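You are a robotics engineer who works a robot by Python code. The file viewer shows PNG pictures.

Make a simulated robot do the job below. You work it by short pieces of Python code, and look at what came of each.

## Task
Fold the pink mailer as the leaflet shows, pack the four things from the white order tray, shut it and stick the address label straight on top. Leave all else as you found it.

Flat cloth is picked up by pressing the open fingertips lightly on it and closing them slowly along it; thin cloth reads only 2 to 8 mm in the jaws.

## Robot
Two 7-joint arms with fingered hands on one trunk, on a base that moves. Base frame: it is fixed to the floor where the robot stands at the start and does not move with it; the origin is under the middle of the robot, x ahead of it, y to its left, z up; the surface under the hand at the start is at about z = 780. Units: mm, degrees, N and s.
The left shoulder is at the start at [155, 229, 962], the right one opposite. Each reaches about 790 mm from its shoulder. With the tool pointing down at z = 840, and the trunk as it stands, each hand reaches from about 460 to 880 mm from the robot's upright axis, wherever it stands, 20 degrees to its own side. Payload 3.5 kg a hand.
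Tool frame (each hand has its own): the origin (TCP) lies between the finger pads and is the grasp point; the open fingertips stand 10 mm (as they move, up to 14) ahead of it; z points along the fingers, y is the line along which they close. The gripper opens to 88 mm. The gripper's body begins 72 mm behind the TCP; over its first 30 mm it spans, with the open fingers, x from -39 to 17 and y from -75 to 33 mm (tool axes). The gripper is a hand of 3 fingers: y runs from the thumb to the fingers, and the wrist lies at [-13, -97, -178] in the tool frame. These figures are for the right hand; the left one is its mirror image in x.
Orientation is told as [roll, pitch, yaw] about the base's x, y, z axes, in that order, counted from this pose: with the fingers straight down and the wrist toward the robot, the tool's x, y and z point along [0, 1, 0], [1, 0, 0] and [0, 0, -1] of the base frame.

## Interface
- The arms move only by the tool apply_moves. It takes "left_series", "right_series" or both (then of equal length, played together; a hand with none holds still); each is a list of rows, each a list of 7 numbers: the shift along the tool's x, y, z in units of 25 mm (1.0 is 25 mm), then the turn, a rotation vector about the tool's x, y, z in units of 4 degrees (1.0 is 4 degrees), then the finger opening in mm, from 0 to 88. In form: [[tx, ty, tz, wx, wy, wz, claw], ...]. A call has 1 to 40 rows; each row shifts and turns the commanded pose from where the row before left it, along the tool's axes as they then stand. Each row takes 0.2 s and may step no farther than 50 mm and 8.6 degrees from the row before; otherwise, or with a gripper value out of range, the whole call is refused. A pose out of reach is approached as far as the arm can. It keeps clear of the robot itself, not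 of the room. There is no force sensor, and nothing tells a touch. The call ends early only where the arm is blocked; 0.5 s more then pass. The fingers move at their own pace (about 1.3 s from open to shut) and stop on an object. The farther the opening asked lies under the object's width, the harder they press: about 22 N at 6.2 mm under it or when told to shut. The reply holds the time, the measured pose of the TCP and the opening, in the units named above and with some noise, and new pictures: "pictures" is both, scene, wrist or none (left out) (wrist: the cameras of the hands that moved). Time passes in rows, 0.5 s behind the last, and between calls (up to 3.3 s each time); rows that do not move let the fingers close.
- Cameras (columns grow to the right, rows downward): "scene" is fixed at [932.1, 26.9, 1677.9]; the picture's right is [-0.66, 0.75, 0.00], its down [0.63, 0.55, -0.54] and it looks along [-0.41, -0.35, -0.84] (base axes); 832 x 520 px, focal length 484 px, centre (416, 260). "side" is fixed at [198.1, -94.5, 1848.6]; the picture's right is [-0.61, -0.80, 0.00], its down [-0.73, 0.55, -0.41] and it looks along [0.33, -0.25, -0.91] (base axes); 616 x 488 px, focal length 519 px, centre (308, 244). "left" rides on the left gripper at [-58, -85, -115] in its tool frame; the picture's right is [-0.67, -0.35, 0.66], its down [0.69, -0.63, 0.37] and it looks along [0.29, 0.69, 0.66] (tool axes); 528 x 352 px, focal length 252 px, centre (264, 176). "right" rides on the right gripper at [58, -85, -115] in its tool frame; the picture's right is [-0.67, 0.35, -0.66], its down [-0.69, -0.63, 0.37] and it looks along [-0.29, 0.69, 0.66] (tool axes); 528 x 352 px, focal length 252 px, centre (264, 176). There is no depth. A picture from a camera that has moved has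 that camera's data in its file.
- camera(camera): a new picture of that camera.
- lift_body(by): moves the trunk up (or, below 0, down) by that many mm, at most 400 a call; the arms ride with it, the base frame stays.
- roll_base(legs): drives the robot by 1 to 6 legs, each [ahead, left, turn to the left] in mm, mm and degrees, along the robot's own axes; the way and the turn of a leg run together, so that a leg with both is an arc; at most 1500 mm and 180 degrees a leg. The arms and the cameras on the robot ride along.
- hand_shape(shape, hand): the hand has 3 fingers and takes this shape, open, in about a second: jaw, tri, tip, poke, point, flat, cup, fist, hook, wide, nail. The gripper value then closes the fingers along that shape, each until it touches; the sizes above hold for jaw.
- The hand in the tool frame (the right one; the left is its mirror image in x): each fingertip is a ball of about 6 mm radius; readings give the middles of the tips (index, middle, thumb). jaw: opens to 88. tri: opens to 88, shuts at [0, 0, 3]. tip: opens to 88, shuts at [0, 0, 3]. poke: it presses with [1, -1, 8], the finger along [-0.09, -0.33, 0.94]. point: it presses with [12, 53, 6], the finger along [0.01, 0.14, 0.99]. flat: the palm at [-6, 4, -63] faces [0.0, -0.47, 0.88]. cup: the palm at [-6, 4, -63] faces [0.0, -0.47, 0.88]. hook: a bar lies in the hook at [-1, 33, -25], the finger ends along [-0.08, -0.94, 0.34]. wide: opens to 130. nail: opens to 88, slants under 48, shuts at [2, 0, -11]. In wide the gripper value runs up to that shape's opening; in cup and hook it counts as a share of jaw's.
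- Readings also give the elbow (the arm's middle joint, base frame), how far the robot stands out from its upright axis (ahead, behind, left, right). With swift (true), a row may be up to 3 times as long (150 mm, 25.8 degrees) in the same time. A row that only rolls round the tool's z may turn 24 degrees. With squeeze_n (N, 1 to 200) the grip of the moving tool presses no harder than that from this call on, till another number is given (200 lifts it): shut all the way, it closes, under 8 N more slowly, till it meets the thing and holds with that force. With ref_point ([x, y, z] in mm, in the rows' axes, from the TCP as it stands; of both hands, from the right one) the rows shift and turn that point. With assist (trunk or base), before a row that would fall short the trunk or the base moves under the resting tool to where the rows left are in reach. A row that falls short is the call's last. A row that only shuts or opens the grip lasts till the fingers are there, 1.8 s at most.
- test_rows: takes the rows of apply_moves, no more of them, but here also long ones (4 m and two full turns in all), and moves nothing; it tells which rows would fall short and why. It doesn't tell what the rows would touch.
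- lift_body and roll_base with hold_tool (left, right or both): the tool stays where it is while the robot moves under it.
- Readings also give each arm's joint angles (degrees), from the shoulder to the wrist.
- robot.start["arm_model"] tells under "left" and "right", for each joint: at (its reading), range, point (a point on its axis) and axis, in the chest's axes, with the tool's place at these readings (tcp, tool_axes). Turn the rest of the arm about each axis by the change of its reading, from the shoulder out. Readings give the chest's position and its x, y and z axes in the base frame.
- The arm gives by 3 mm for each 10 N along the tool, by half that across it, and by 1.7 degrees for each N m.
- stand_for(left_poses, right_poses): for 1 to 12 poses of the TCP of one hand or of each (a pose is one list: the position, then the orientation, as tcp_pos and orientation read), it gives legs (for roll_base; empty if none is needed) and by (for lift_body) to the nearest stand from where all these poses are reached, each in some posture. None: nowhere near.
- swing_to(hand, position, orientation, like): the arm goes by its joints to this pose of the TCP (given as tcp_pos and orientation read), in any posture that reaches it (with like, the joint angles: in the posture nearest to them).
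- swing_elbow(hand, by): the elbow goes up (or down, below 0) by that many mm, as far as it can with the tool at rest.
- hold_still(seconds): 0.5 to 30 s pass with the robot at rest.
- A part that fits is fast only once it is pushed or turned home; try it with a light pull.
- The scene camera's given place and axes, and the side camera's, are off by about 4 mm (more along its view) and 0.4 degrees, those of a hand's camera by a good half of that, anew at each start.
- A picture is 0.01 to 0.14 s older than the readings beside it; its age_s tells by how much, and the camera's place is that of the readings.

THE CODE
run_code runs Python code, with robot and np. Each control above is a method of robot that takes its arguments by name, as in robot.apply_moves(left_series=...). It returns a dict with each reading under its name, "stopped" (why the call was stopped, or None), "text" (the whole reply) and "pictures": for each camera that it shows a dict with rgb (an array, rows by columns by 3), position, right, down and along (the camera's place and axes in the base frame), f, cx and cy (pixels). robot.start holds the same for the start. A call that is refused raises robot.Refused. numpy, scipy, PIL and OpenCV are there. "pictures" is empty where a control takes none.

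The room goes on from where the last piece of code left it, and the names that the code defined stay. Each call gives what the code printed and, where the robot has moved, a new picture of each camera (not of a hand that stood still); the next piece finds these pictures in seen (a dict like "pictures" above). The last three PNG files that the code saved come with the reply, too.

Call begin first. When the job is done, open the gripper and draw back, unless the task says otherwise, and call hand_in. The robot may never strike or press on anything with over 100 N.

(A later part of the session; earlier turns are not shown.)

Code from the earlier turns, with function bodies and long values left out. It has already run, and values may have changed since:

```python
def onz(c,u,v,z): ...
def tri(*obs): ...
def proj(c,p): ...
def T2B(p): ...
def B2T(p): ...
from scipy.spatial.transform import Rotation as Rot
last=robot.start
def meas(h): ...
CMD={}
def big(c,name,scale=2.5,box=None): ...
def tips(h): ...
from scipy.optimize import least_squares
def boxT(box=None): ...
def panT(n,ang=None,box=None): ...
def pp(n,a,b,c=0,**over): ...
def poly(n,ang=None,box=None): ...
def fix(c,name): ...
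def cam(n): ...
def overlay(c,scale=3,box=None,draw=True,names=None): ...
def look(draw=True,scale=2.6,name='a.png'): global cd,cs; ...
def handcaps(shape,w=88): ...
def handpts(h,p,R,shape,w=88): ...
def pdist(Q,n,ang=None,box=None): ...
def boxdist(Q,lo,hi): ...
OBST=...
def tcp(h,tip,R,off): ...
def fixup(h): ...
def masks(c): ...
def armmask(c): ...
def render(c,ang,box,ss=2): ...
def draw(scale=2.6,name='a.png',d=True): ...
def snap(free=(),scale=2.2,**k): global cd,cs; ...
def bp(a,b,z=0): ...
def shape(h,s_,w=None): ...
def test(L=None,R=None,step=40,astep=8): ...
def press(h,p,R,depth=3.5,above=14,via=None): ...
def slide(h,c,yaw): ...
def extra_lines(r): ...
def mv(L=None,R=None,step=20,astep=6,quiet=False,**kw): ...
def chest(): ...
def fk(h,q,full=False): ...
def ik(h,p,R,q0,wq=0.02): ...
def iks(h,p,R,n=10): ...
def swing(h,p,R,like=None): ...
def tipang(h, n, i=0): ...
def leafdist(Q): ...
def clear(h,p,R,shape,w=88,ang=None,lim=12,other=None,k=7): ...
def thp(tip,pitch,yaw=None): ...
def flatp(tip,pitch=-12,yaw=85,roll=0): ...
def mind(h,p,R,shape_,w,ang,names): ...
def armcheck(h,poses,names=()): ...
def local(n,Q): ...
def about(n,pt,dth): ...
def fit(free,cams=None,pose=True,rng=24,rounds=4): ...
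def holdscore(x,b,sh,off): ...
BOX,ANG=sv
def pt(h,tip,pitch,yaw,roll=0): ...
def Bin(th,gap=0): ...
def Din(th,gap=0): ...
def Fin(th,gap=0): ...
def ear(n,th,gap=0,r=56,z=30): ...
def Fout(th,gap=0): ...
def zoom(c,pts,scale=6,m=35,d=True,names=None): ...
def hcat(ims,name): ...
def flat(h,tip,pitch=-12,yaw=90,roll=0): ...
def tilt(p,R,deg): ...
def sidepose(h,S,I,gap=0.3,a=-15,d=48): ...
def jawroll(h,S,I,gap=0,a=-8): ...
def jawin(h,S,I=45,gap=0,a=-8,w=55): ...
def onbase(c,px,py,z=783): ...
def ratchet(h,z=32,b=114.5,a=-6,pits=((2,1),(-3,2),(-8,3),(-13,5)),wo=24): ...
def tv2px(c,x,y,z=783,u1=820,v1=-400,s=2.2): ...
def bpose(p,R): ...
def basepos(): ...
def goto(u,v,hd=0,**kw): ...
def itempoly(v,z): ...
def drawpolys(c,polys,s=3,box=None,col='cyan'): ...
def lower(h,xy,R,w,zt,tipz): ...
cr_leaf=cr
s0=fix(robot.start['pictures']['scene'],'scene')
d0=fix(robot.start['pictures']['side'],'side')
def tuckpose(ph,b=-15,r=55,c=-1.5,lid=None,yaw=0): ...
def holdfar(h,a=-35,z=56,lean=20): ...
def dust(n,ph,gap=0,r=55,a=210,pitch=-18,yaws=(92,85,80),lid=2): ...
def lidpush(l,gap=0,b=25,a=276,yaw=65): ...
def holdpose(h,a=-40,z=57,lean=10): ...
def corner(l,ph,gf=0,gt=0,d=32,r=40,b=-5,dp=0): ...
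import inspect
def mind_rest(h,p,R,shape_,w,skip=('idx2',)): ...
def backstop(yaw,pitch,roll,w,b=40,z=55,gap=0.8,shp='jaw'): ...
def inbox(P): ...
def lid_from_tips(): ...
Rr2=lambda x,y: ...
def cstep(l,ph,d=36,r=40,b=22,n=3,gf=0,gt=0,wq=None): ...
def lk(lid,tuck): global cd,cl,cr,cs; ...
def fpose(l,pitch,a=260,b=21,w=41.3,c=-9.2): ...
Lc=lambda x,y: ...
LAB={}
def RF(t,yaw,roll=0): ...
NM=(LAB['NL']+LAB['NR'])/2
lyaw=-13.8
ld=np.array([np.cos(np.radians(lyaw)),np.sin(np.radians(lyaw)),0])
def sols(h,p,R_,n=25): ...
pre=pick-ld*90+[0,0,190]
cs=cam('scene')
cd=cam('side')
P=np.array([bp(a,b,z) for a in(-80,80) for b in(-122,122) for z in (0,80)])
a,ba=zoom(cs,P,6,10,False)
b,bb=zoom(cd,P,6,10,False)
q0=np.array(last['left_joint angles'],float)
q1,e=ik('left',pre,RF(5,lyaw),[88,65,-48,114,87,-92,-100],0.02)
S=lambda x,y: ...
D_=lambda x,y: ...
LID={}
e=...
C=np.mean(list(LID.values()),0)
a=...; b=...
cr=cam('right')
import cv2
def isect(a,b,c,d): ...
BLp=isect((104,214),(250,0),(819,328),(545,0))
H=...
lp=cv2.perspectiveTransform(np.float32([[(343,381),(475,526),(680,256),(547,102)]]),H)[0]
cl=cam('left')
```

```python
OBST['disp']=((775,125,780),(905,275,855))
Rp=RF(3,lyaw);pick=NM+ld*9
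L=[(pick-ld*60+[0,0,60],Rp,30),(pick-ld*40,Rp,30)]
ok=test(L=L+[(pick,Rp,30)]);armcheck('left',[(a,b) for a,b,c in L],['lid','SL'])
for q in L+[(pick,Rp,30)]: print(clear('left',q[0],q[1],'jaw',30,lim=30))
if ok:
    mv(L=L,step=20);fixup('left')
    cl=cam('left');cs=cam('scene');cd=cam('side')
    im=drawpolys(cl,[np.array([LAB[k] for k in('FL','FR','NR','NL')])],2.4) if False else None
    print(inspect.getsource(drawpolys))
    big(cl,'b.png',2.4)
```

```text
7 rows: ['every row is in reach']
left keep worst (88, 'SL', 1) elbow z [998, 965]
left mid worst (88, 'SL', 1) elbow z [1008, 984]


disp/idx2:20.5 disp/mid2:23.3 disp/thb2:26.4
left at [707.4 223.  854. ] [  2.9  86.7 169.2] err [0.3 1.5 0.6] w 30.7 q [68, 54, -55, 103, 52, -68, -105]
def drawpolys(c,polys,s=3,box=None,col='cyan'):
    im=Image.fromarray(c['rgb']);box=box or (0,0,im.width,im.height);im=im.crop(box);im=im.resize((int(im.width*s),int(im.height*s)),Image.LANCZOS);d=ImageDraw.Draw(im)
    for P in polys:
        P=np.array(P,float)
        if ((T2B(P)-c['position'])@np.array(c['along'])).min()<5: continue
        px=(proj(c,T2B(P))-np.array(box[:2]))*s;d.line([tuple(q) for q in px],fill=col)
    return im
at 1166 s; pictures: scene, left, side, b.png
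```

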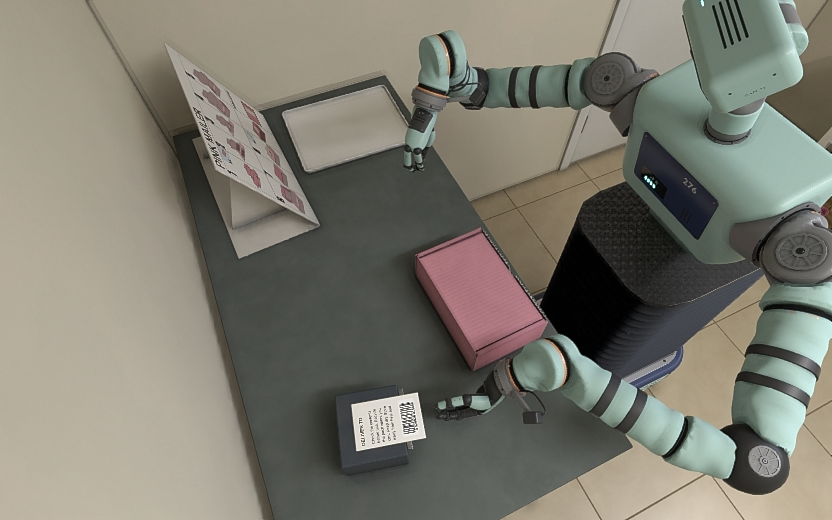

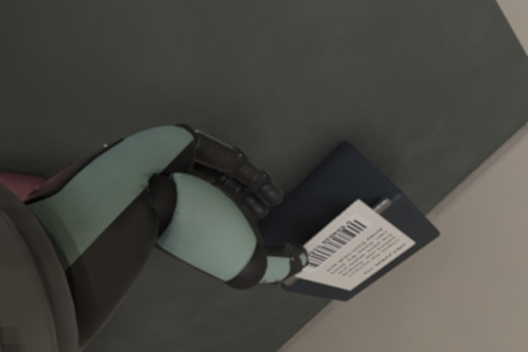

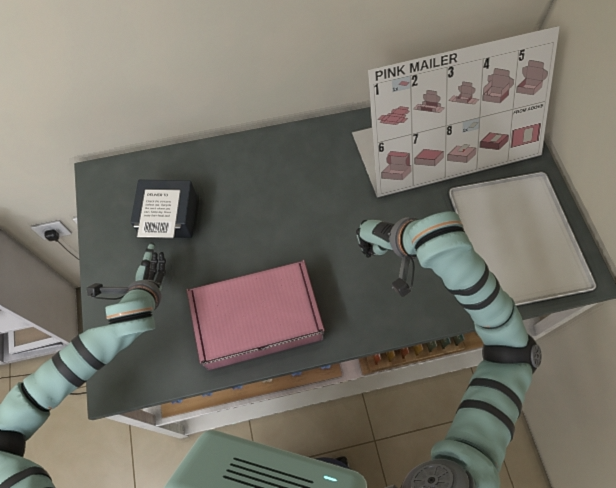

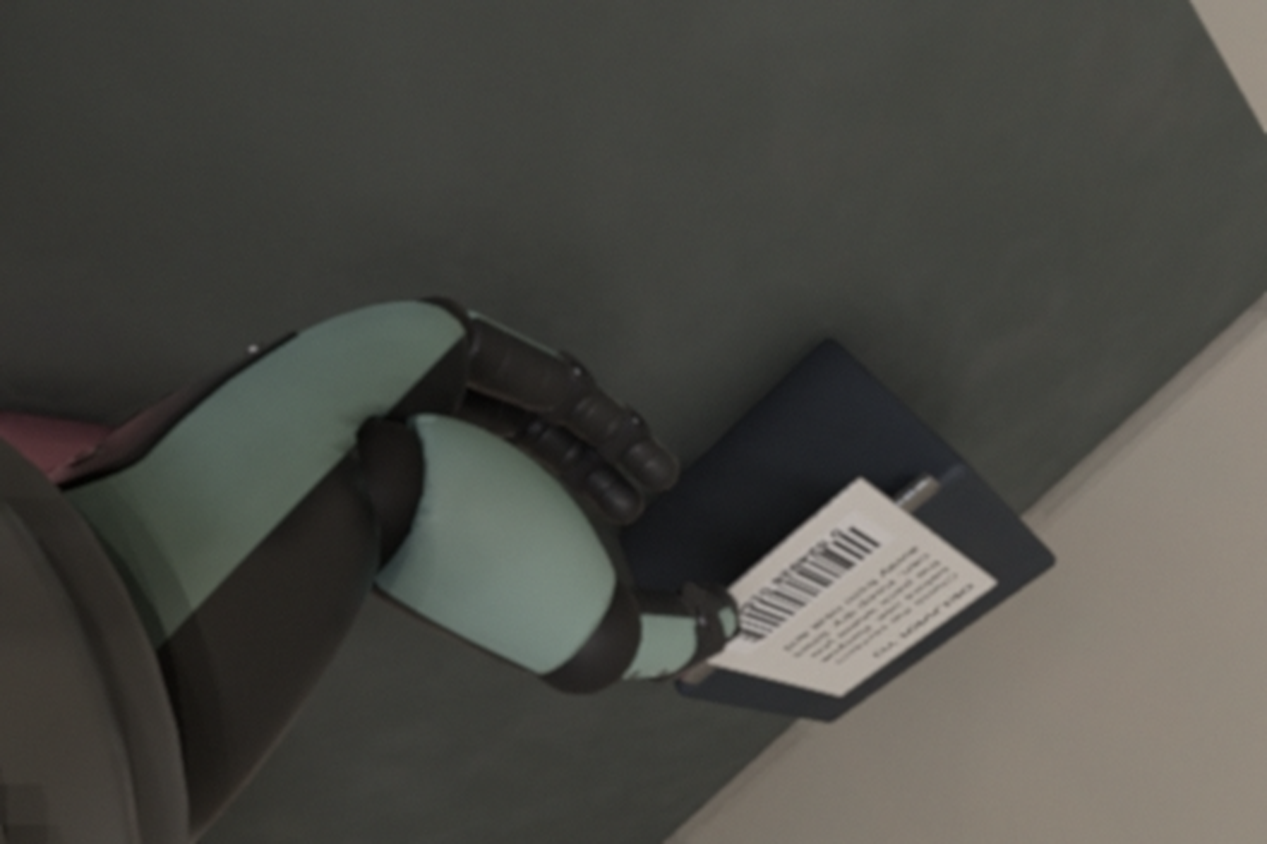

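```python
labpoly=np.array([LAB[k] for k in('FL','FR','NR','NL','FL')])
a=drawpolys(cl,[labpoly],4,(230,130,460,320))
print(B2T(onz(cl,862/2.4,477/2.4,853.5)).round(1),B2T(onz(cl,998/2.4,582/2.4,854.5)).round(1),B2T(onz(cl,842/2.4,698/2.4,854.5)).round(1))
CMD['left']=(CMD['left'][0],CMD['left'][1],30)
mv(L=[(pick-ld*14,Rp,30)],step=10);fixup('left')
mv(L=[(pick,Rp,30)],step=5)
cl=cam('left');cs=cam('scene');cd=cam('side')
b=drawpolys(cl,[labpoly],4,(200,130,430,320));hcat([a,b],'b.png')
a,_=zoom(cs,np.vstack([labpoly,pick-ld*60]),7,12,False);b,_=zoom(cd,np.vstack([labpoly,pick-ld*60]),8,12,False);hcat([a,b],'a.png')
print(tips('left'))
```

```text
[752.5 256.4 853.5] [865.  229.4 854.5] [849.  151.2 854.5]
left at [731.7 215.8 854.1] [  5.9  87.1 172.2] err [-0.7  0.5  0.7] w 30.7 q [70, 51, -55, 96, 52, -66, -109]
left at [746.  210.6 852.7] [ -4.4  87.2 161.9] err [-0.  -1.4 -0.7] w 30.7 q [71, 49, -56, 92, 52, -65, -111]
[[749.15706837 215.33175897 831.7985778 ]
 [745.82144263 200.91354771 831.23396751]
 [749.55945085 209.40674752 874.74124105]]
at 1168 s; pictures: scene, left, side, b.png, a.png
```

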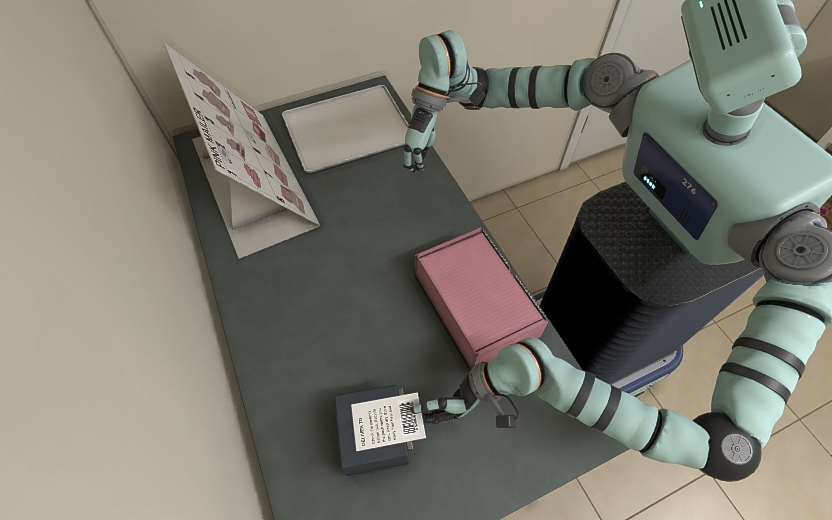

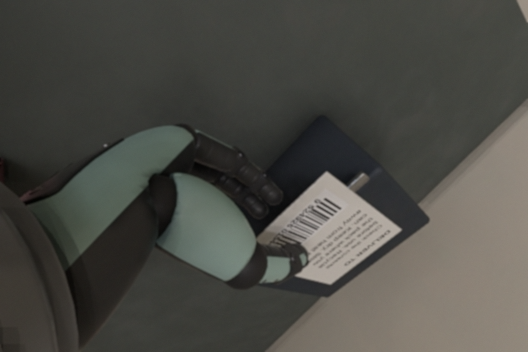

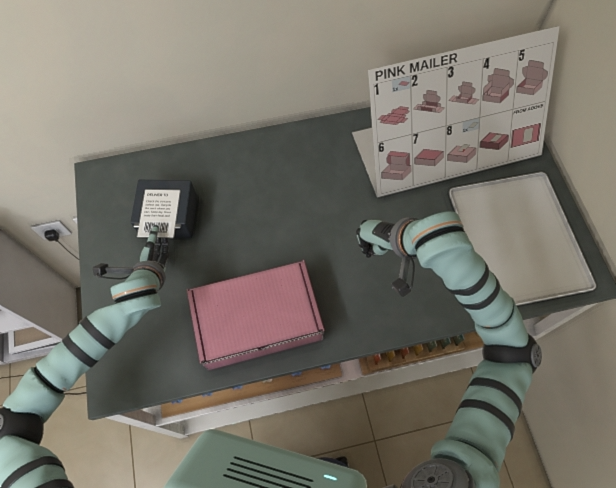

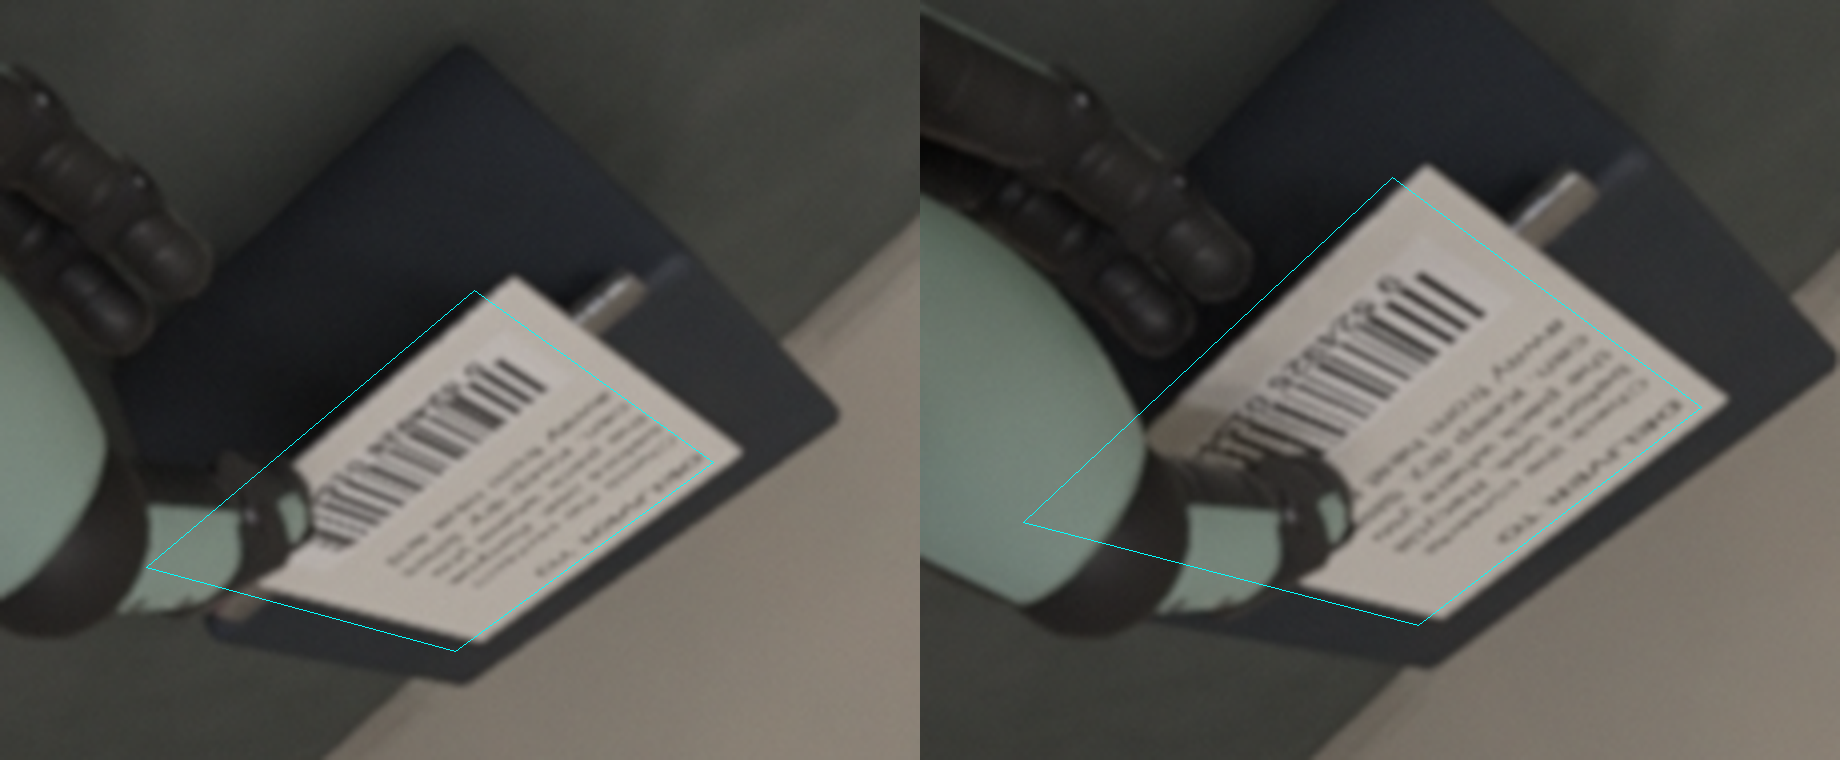

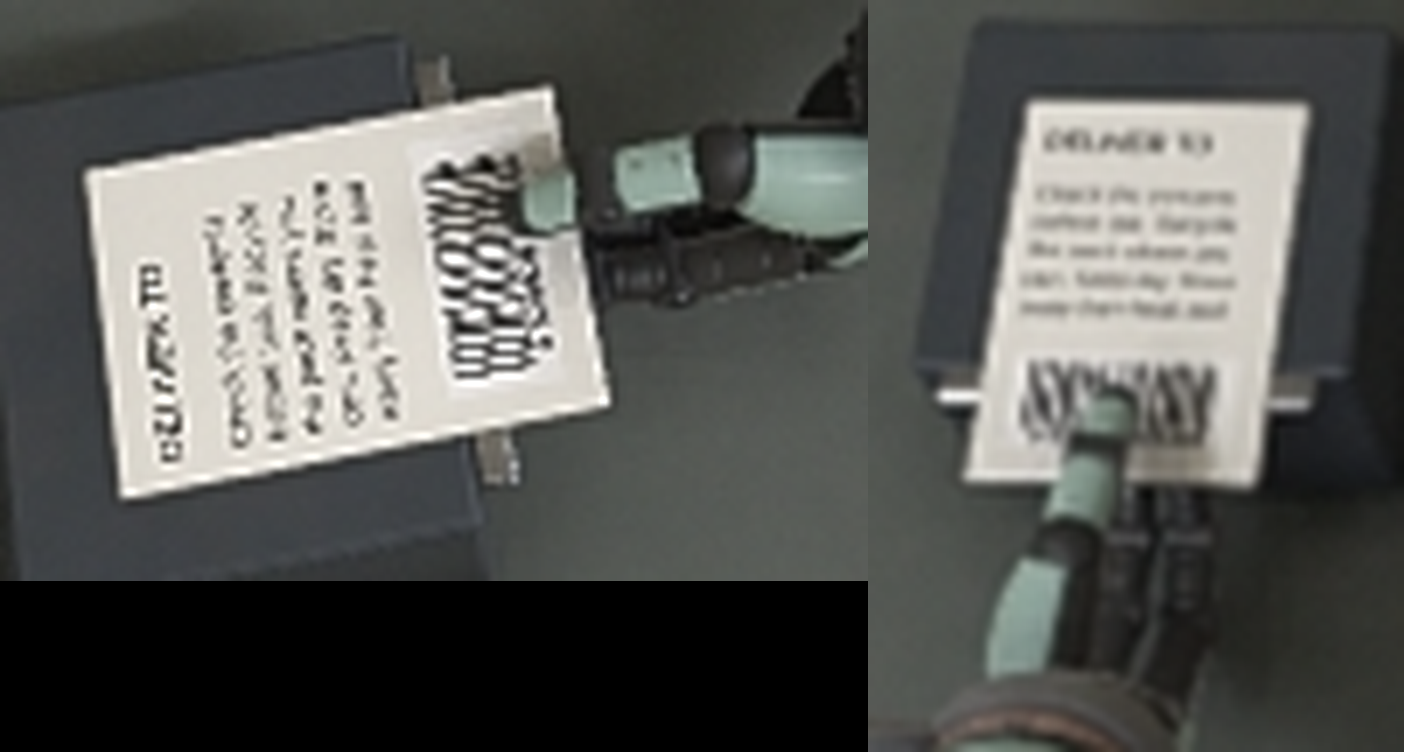

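```python
obs=np.array([(200+(1427-920)/4,130+163/4),(200+(1729-920)/4,130+398/4),(200+(1447-920)/4,130+621/4)])
def labpts(x,L_=115.2,W_=77.5):
    d=np.array([np.cos(np.radians(x[3])),np.sin(np.radians(x[3])),0]);n=np.array([-d[1],d[0],0]);p=np.array(x[:3])
    return np.array([p+n*W_/2,p+n*W_/2+d*L_,p-n*W_/2+d*L_,p-n*W_/2])
o=least_squares(lambda x:(proj(cl,T2B(labpts(x)[:3]))-obs).ravel(),[*NM,lyaw]);print(o.x.round(1),o.fun.round(2),NM.round(1))
T=tips('left');px=proj(cl,T2B(T));print(((px-[200,130])*4+[920,0]).round())
for c_,nm in((cs,'scene'),(cd,'side')):
    im,bx=zoom(c_,np.vstack([labpoly,pick-ld*60]),7 if nm=='scene' else 8,12,False)
    print(nm,((proj(c_,T2B(T))-bx[:2])*(7 if nm=='scene' else 8)+[0 if nm=='scene' else 868,0]).round(),((proj(c_,T2B(labpoly[:4]))-bx[:2])*(7 if nm=='scene' else 8)+[0 if nm=='scene' else 868,0]).round())
```

```text
[737.5 218.8 857.3 -13.1] [ 0.07  0.37  0.73 -0.23 -0.94 -0.38] [737.2 214.1 853.4]
[[1212.  270.]
 [1152.  326.]
 [1302.  514.]]
scene [[539. 291.]
 [528. 232.]
 [527. 221.]] [[122. 502.]
 [ 85. 168.]
 [553.  86.]
 [614. 407.]]
side [[1126.  479.]
 [1182.  481.]
 [1105.  404.]] [[1031.   99.]
 [1313.  104.]
 [1260.  487.]
 [ 968.  481.]]
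at 1168 s; pictures: none, as the robot has not moved
```

```python
fixup('left');CMD['left']=(CMD['left'][0],CMD['left'][1],30)
pick2=pick+np.array([0.8,2.5,2.0])
mv(L=[(pick2,Rp,30,2)],step=5)
mv(L=[(pick2,Rp,18,2),(pick2,Rp,8,2),(pick2,Rp,0,5)],step=5)
cl=cam('left');cs=cam('scene');cd=cam('side')
big(cl,'b.png',4,(180,110,440,330))
a,_=zoom(cs,np.vstack([labpoly,pick-ld*60]),7,12,False);b,_=zoom(cd,np.vstack([labpoly,pick-ld*60]),8,12,False);hcat([a,b],'a.png')
print(tips('left'),last['left_fingertips'])
```

```text
left at [746.3 214.2 855.5] [ -3.3  87.2 162.8] err [-0.5 -0.2  0.1] w 30.7 q [71, 50, -56, 92, 53, -64, -111]
left at [746.5 214.5 854.7] [ -3.   87.2 163.1] err [-0.3 -0.  -0.7] w 4.6 q [72, 50, -56, 92, 53, -64, -111]
[[749.18505689 222.03595977 850.57656481]
 [744.93214609 204.33816187 851.02455949]
 [747.47828361 215.53435567 858.87391794]] [[-8.0, 4.1, 1.0], [10.2, 3.6, 1.1], [-1.3, -4.2, 0.5]]
at 1172 s; pictures: scene, left, side, b.png, a.png
```

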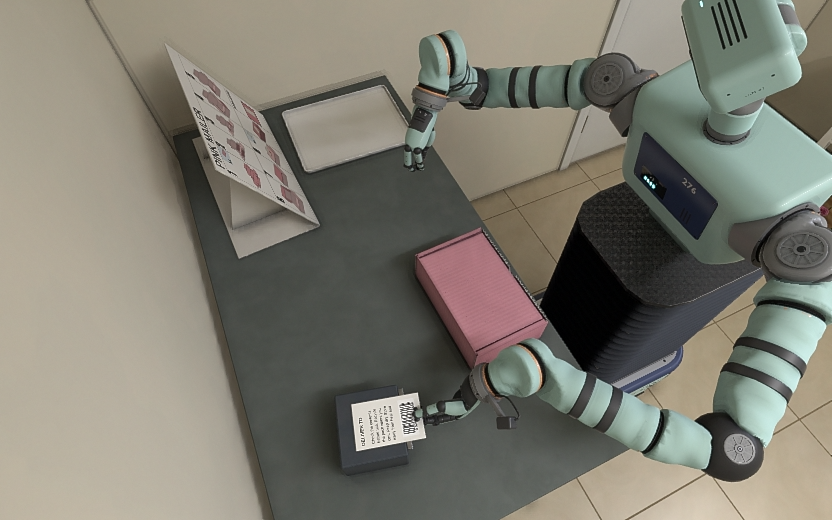

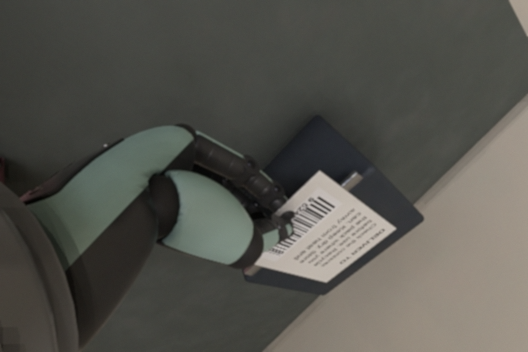

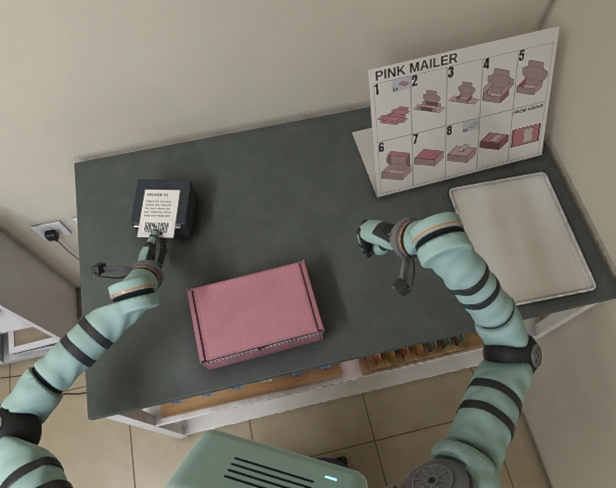

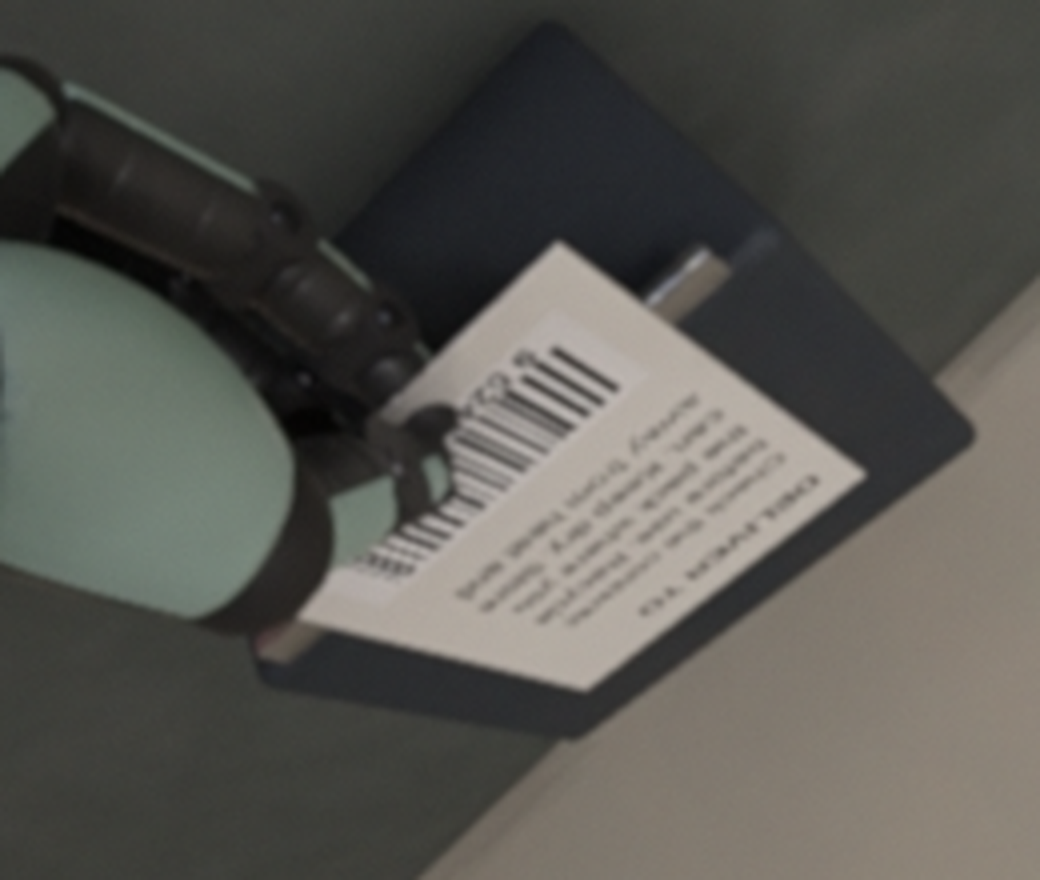

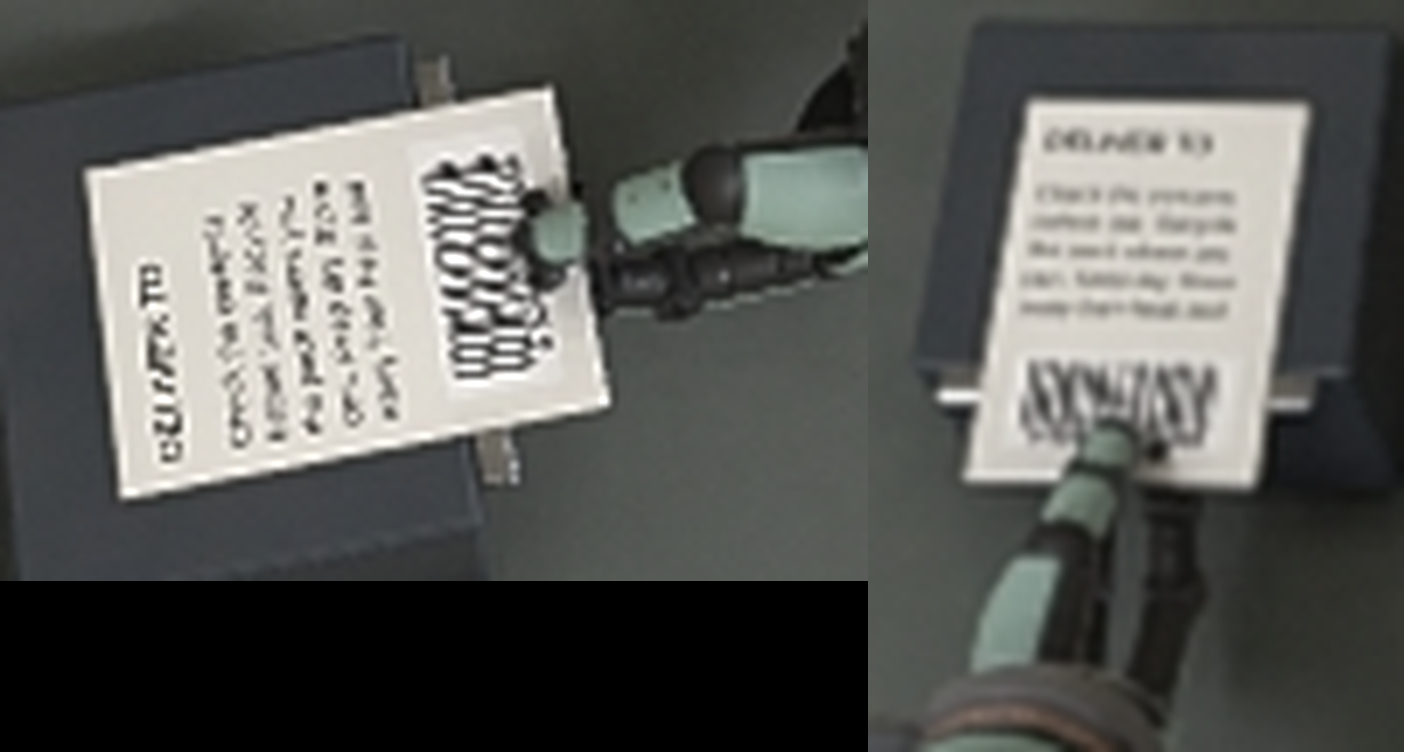

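```python
mv(L=[(pick2+[0,0,12]-ld*2,Rp,0,5)],step=5)
def lablook(P=None):
    global cl,cs,cd
    cl=cam('left');cs=cam('scene');cd=cam('side')
    big(cl,'b.png',3,(160,90,500,352))
    p,R_=meas('left');P=np.array([p+R_@[x,0,z] for x in(-55,55) for z in(-50,125)]) if P is None else P
    a,ba=zoom(cs,P,7,12,False);b,bb=zoom(cd,P,8,12,False);hcat([a,b],'a.png');print(ba,bb,a.width)
    print(last['left_width'],last['left_fingertips'])
    return ba,bb,a.width
lablook()
```

```text
left at [746.4 214.3 867.9] [ -2.6  87.1 163.4] err [ 1.6 -0.6  0.5] w 4.7 q [73, 50, -55, 93, 55, -66, -111]
(326, 365, 466, 476) (110, 168, 199, 264) 980
4.7 [[-5.1, 3.9, 1.8], [10.1, 5.4, 1.1], [-0.6, -2.7, 0.1]]
at 1174 s; pictures: scene, left, side, b.png, a.png
```

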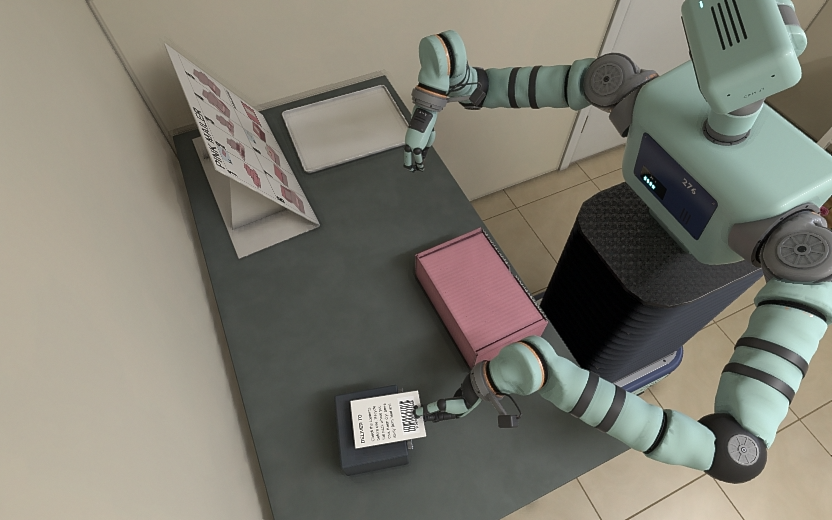

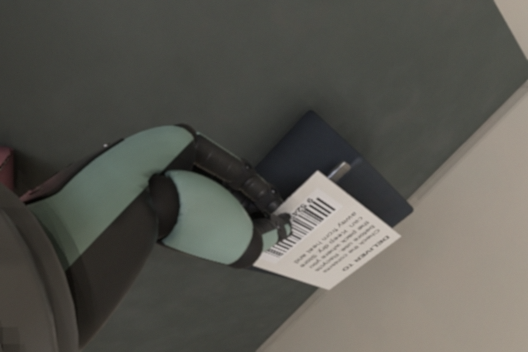

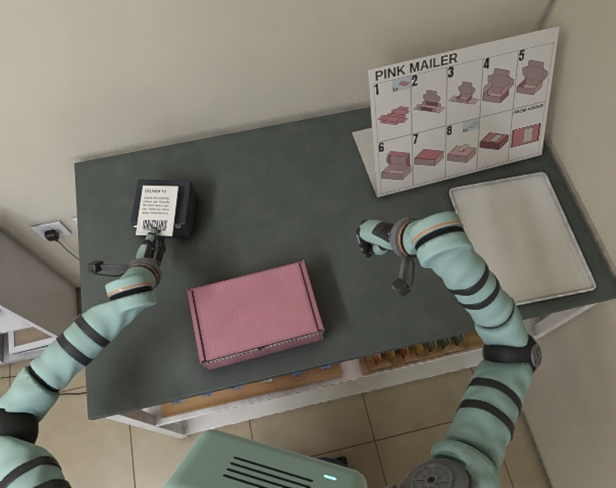

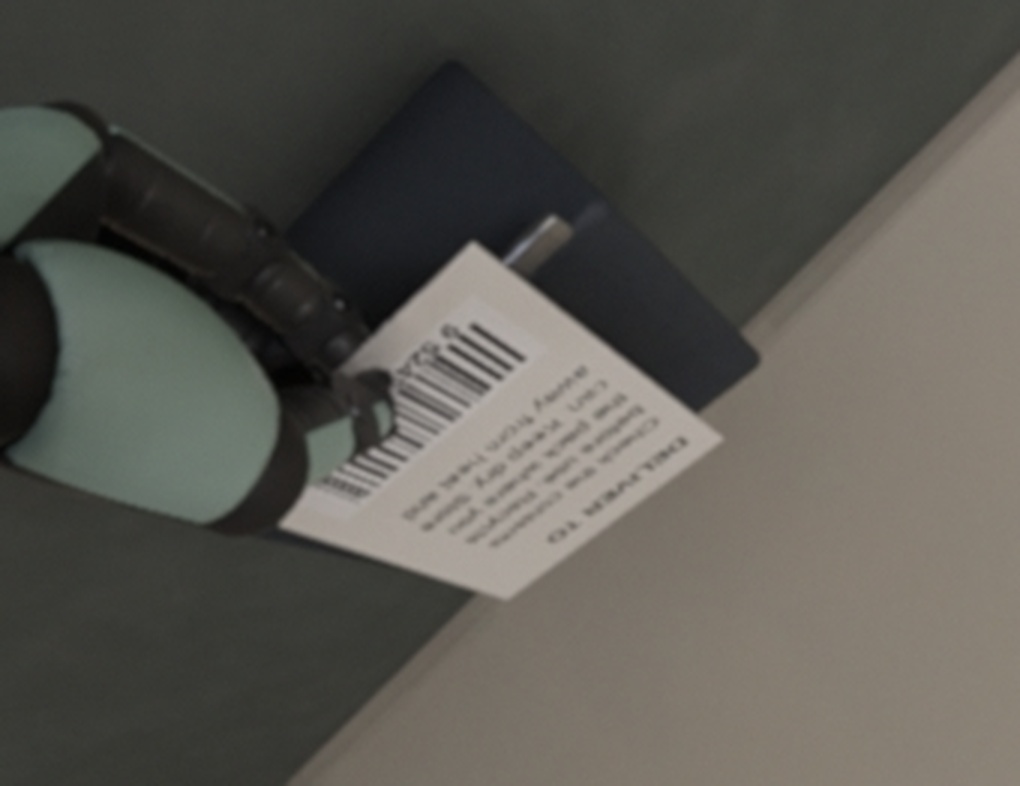

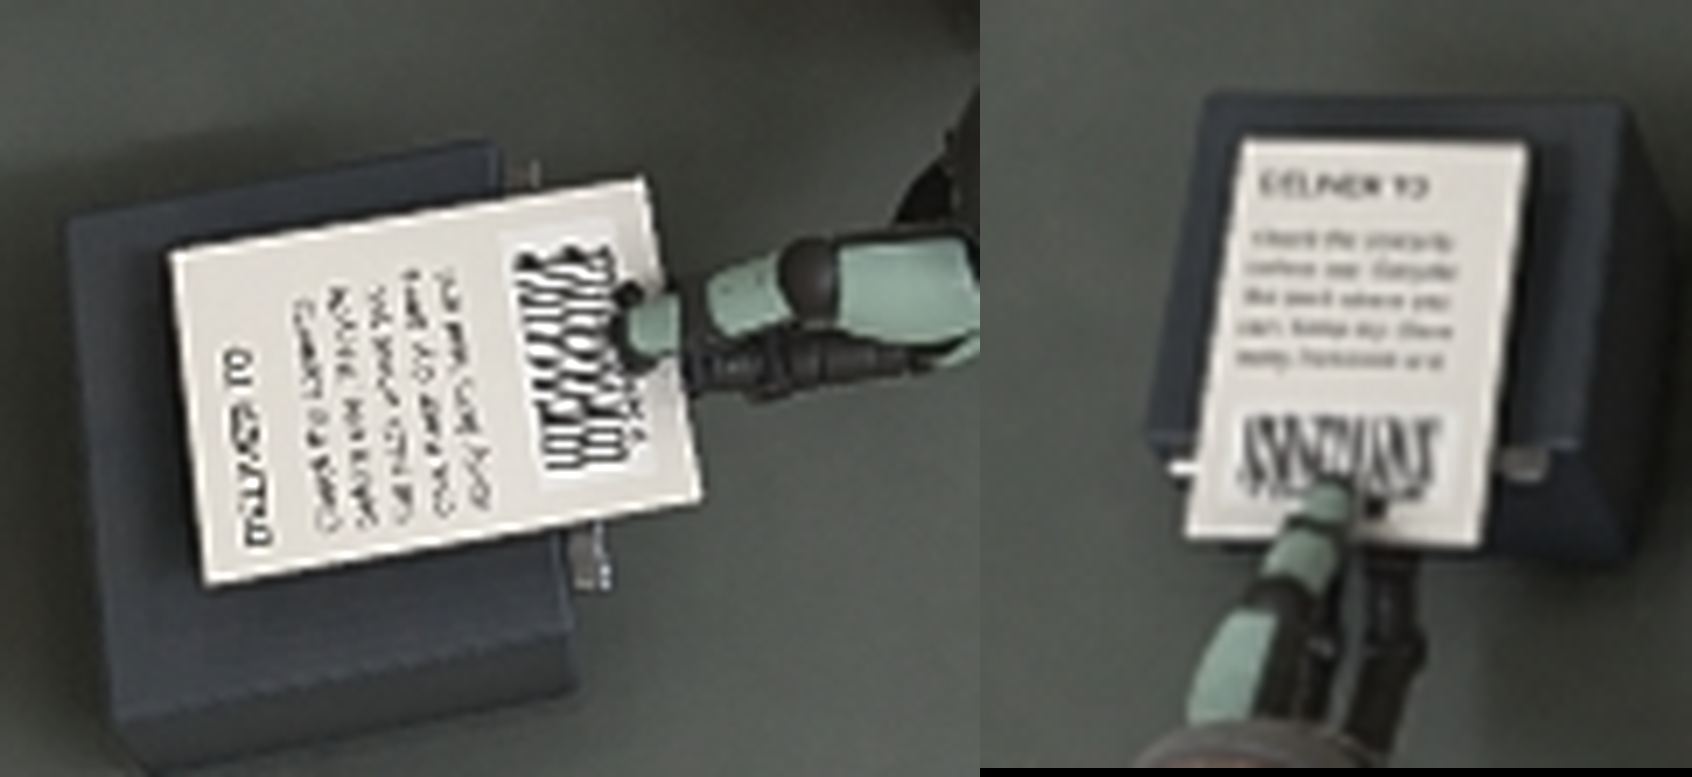

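```python
mv(L=[(pick2+[0,0,25]-ld*2,Rp,0,4)],step=5,squeeze_n=8)
print(last['left_fingertips'])
mv(L=[(pick2+[0,0,70]-ld*20,Rp,0)],step=10)
ba,bb,aw=lablook()
```

```text
left at [744.3 213.1 880.5] [ -2.7  87.1 163.4] err [-0.5 -1.8  0.1] w 3.1 q [74, 51, -55, 94, 57, -67, -111]
[[-3.7, 4.0, 2.2], [8.7, 6.5, 3.6], [0.9, -4.7, 0.9]]
left at [727.2 219.9 926. ] [ -3.5  87.1 162.6] err [-0.2  0.6  0.6] w 2.3 q [77, 55, -53, 101, 63, -74, -108]
(334, 351, 482, 467) (98, 162, 191, 262) 1036
2.3 [[-4.9, 3.6, 2.0], [8.7, 6.5, 3.6], [0.9, -4.7, 0.9]]
at 1176 s; pictures: scene, left, side, b.png, a.png
```

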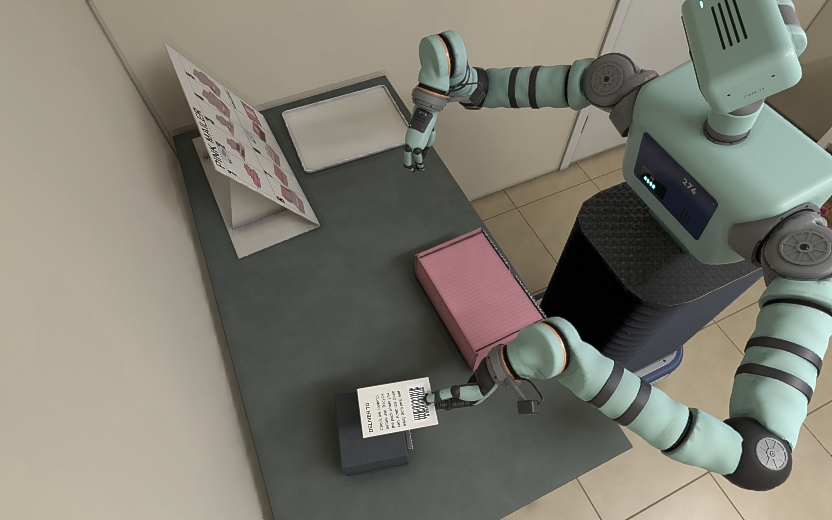

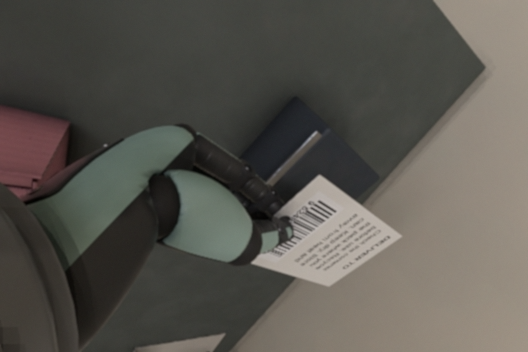

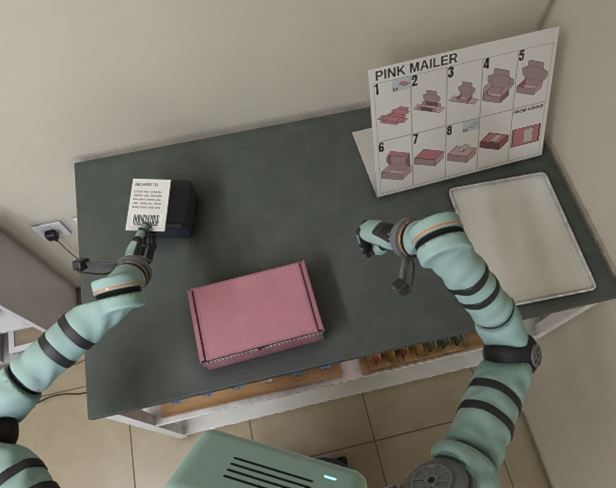

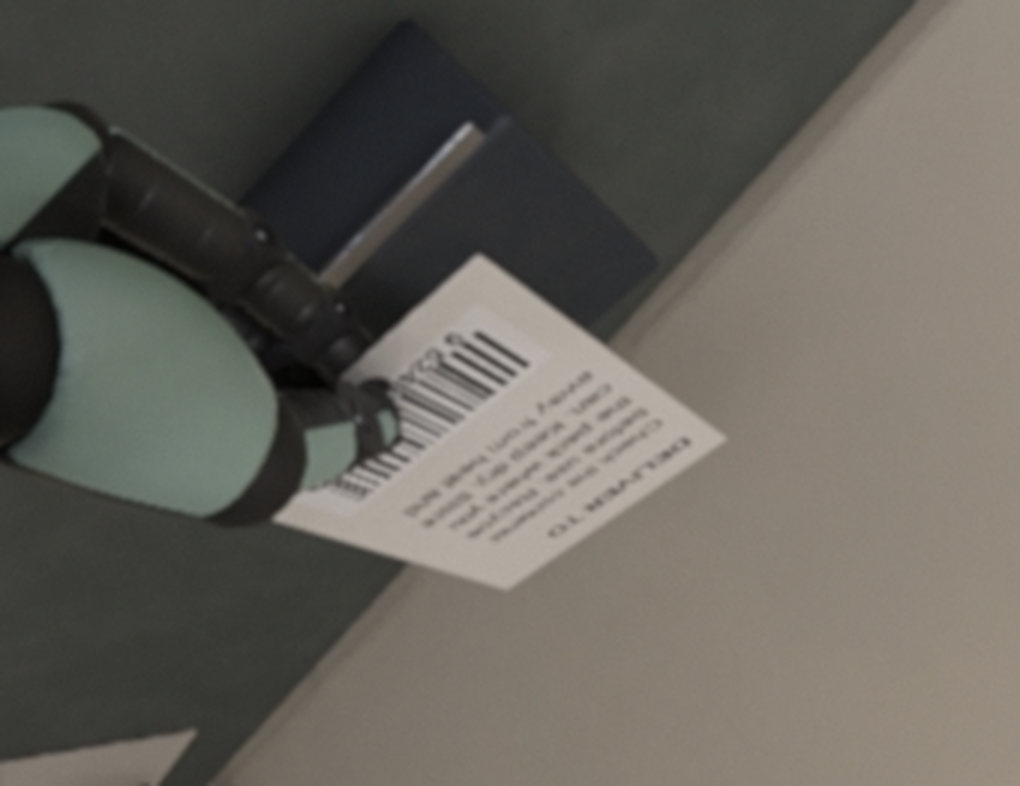

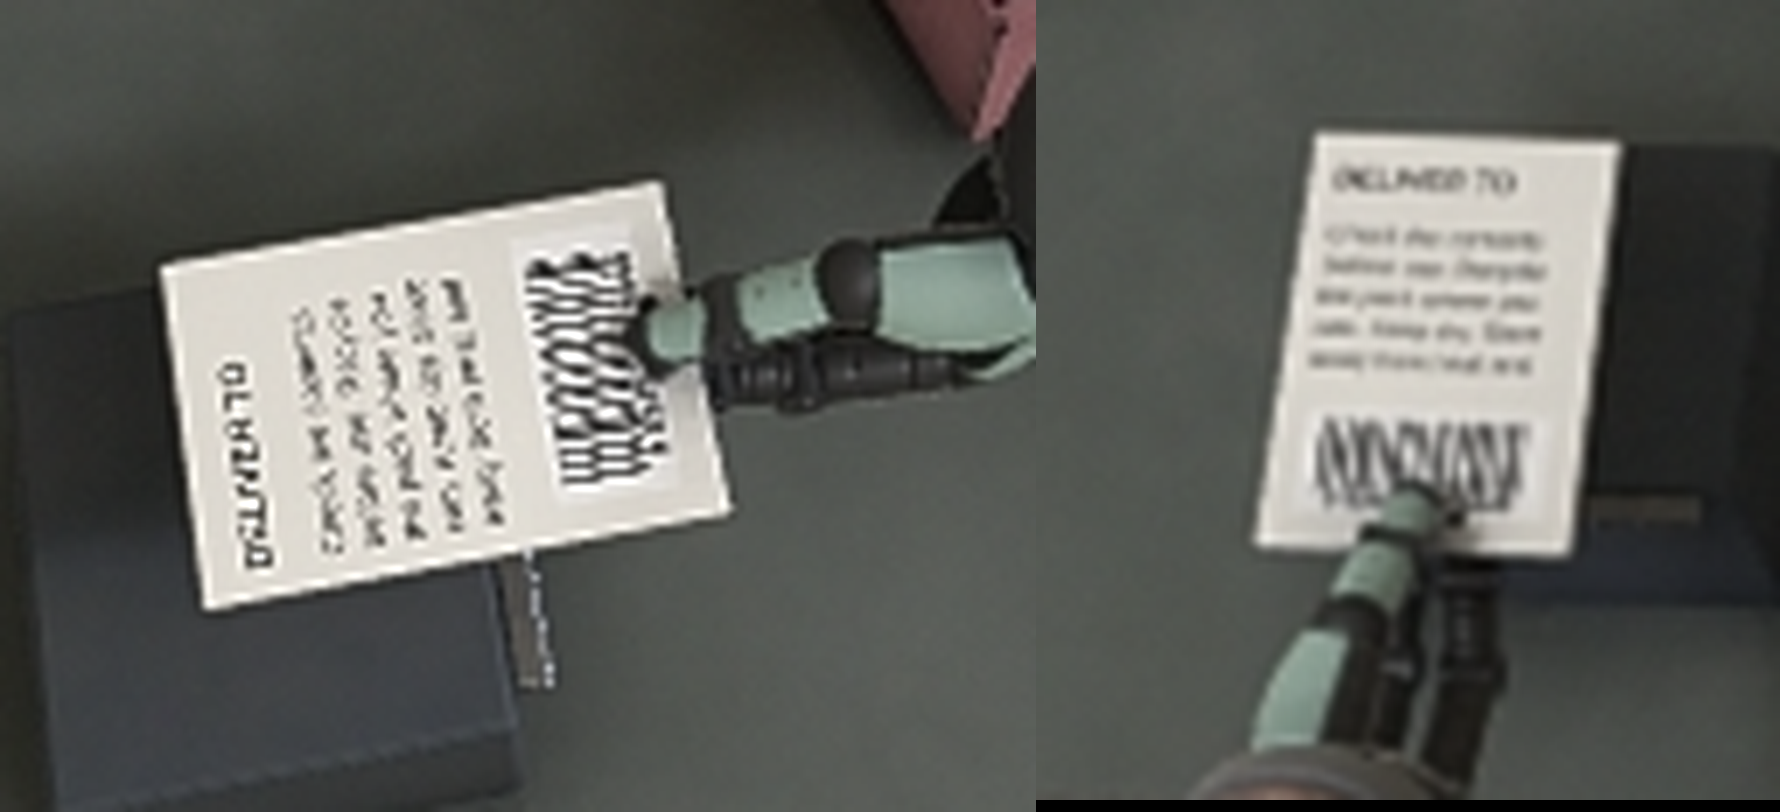

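```python
from scipy.ndimage import map_coordinates
LL,LW=115.2,77.5
def labT(x):
    T=np.eye(4);T[:3,:3]=Rot.from_euler('ZYX',[x[3],x[4],x[5]],degrees=True).as_matrix();T[:3,3]=x[:3];return T
def labcorn(x):
    return (labT(x)@np.array([[LL/2,LW/2,0,1],[LL/2,-LW/2,0,1],[-LL/2,-LW/2,0,1],[-LL/2,LW/2,0,1]]).T).T[:,:3]  # FL FR NR NL
def edgepts(c,x,rad):
    G=c['rgb'][...,1].astype(float);px=proj(c,T2B(labcorn(x)));cen=px.mean(0);out=[]
    ins=np.percentile(map_coordinates(G,np.array([cen+(p-cen)*f for p in px for f in(0.8,0.85,0.9)]).T[::-1],order=1),70)
    for k in range(4):
        a,b=px[k],px[(k+1)%4];d=(b-a)/np.linalg.norm(b-a);n=np.array([-d[1],d[0]])
        if n@(a-cen)<0:n=-n
        for t in np.linspace(0.06,0.94,24):
            p=a+(b-a)*t;s=np.arange(-rad-2,rad+2.01,0.25);v=map_coordinates(G,(p[None]+s[:,None]*n-0.5).T[::-1],order=1)
            g=v[:-8]-v[8:];i=int(g.argmax());lo_=v[min(i+10,len(v)-1)];hi_=v[max(i-2,0)]
            if hi_<0.85*ins or g[i]<0.22*ins: continue
            seg=slice(max(i-1,0),i+10);dv=np.clip(-np.diff(v[seg]),0,None);sm=(s[seg][1:]+s[seg][:-1])/2
            out.append((k,*(p+n*(dv@sm/dv.sum()))))
    return np.array(out)
def labfit(x,cams,flat=False,rads=(6,3,2)):
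    x=np.array(x,float)
    for rad in rads:
        E=[edgepts(c,x,rad) for c in cams]
        def res(y):
            y=np.r_[y,0,0] if flat else y;r=[]
            for c,e in zip(cams,E):
                px=proj(c,T2B(labcorn(y)));k=e[:,0].astype(int);a=px[k];d=px[(k+1)%4]-a;d/=np.linalg.norm(d,axis=1)[:,None]
                r.append(d[:,0]*(e[:,2]-a[:,1])-d[:,1]*(e[:,1]-a[:,0]))
            return np.concatenate(r)
        o=least_squares(res,x[:4] if flat else x,loss='cauchy',f_scale=0.3);x=np.r_[o.x,0,0] if flat else o.x
    print('label',x.round(1),'n',[np.bincount(e[:,0].astype(int),minlength=4).tolist() for e in E],'med',np.median(np.abs(o.fun)).round(2))
    return x
def handT(h='left'):
    p,R_=meas(h);T=np.eye(4);T[:3,:3]=R_;T[:3,3]=p;return T
def T2x(T):
    return np.r_[T[:3,3],Rot.from_matrix(T[:3,:3]).as_euler('ZYX',degrees=True)]
S=lambda x,y:(cs,334+x/7,351+y/7);D_=lambda x,y:(cd,98+(x-1036)/8,162+y/8)
cor=np.array([B2T(tri(*o)[0]) for o in ([S(204,611),D_(1316,130)],[S(159,267),D_(1620,141)],[S(662,180),D_(1572,556)],[S(733,513),D_(1254,547)])]);print(cor.round(1))
x0=[*cor.mean(0),-14,-4,0]
xl=labfit(x0,[cs,cd]);xl3=labfit(xl,[cs,cd,cl])
INH=np.linalg.inv(handT())@labT(xl3);print(INH.round(3))
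print('start check');xs=labfit([*(NM+ld*57.6),lyaw,0,0],[s0,d0])
```

```text
[[840.5 228.7 932.3]
 [823.4 153.9 927.4]
 [711.  179.9 920.9]
 [728.7 255.  924.9]]
label [775.9 204.1 926.3 -13.4  -2.8   4.4] n [[24, 24, 13, 24], [24, 24, 15, 24]] med 0.16
label [776.  204.1 926.  -13.3  -2.9   5.2] n [[24, 24, 13, 24], [24, 24, 15, 24], [8, 17, 5, 0]] med 0.17
[[-1.1000e-02 -9.9600e-01  8.9000e-02  3.6110e+00]
 [-1.0000e-01 -8.7000e-02 -9.9100e-01 -2.6080e+00]
 [ 9.9500e-01 -2.0000e-02 -9.9000e-02  5.1119e+01]
 [ 0.0000e+00  0.0000e+00  0.0000e+00  1.0000e+00]]
start check
label [ 7.933e+02  2.006e+02  8.545e+02 -1.360e+01 -6.000e-01  1.200e+00] n [[24, 24, 24, 24], [24, 24, 24, 23]] med 0.15
at 1176 s; pictures: none, as the robot has not moved
```

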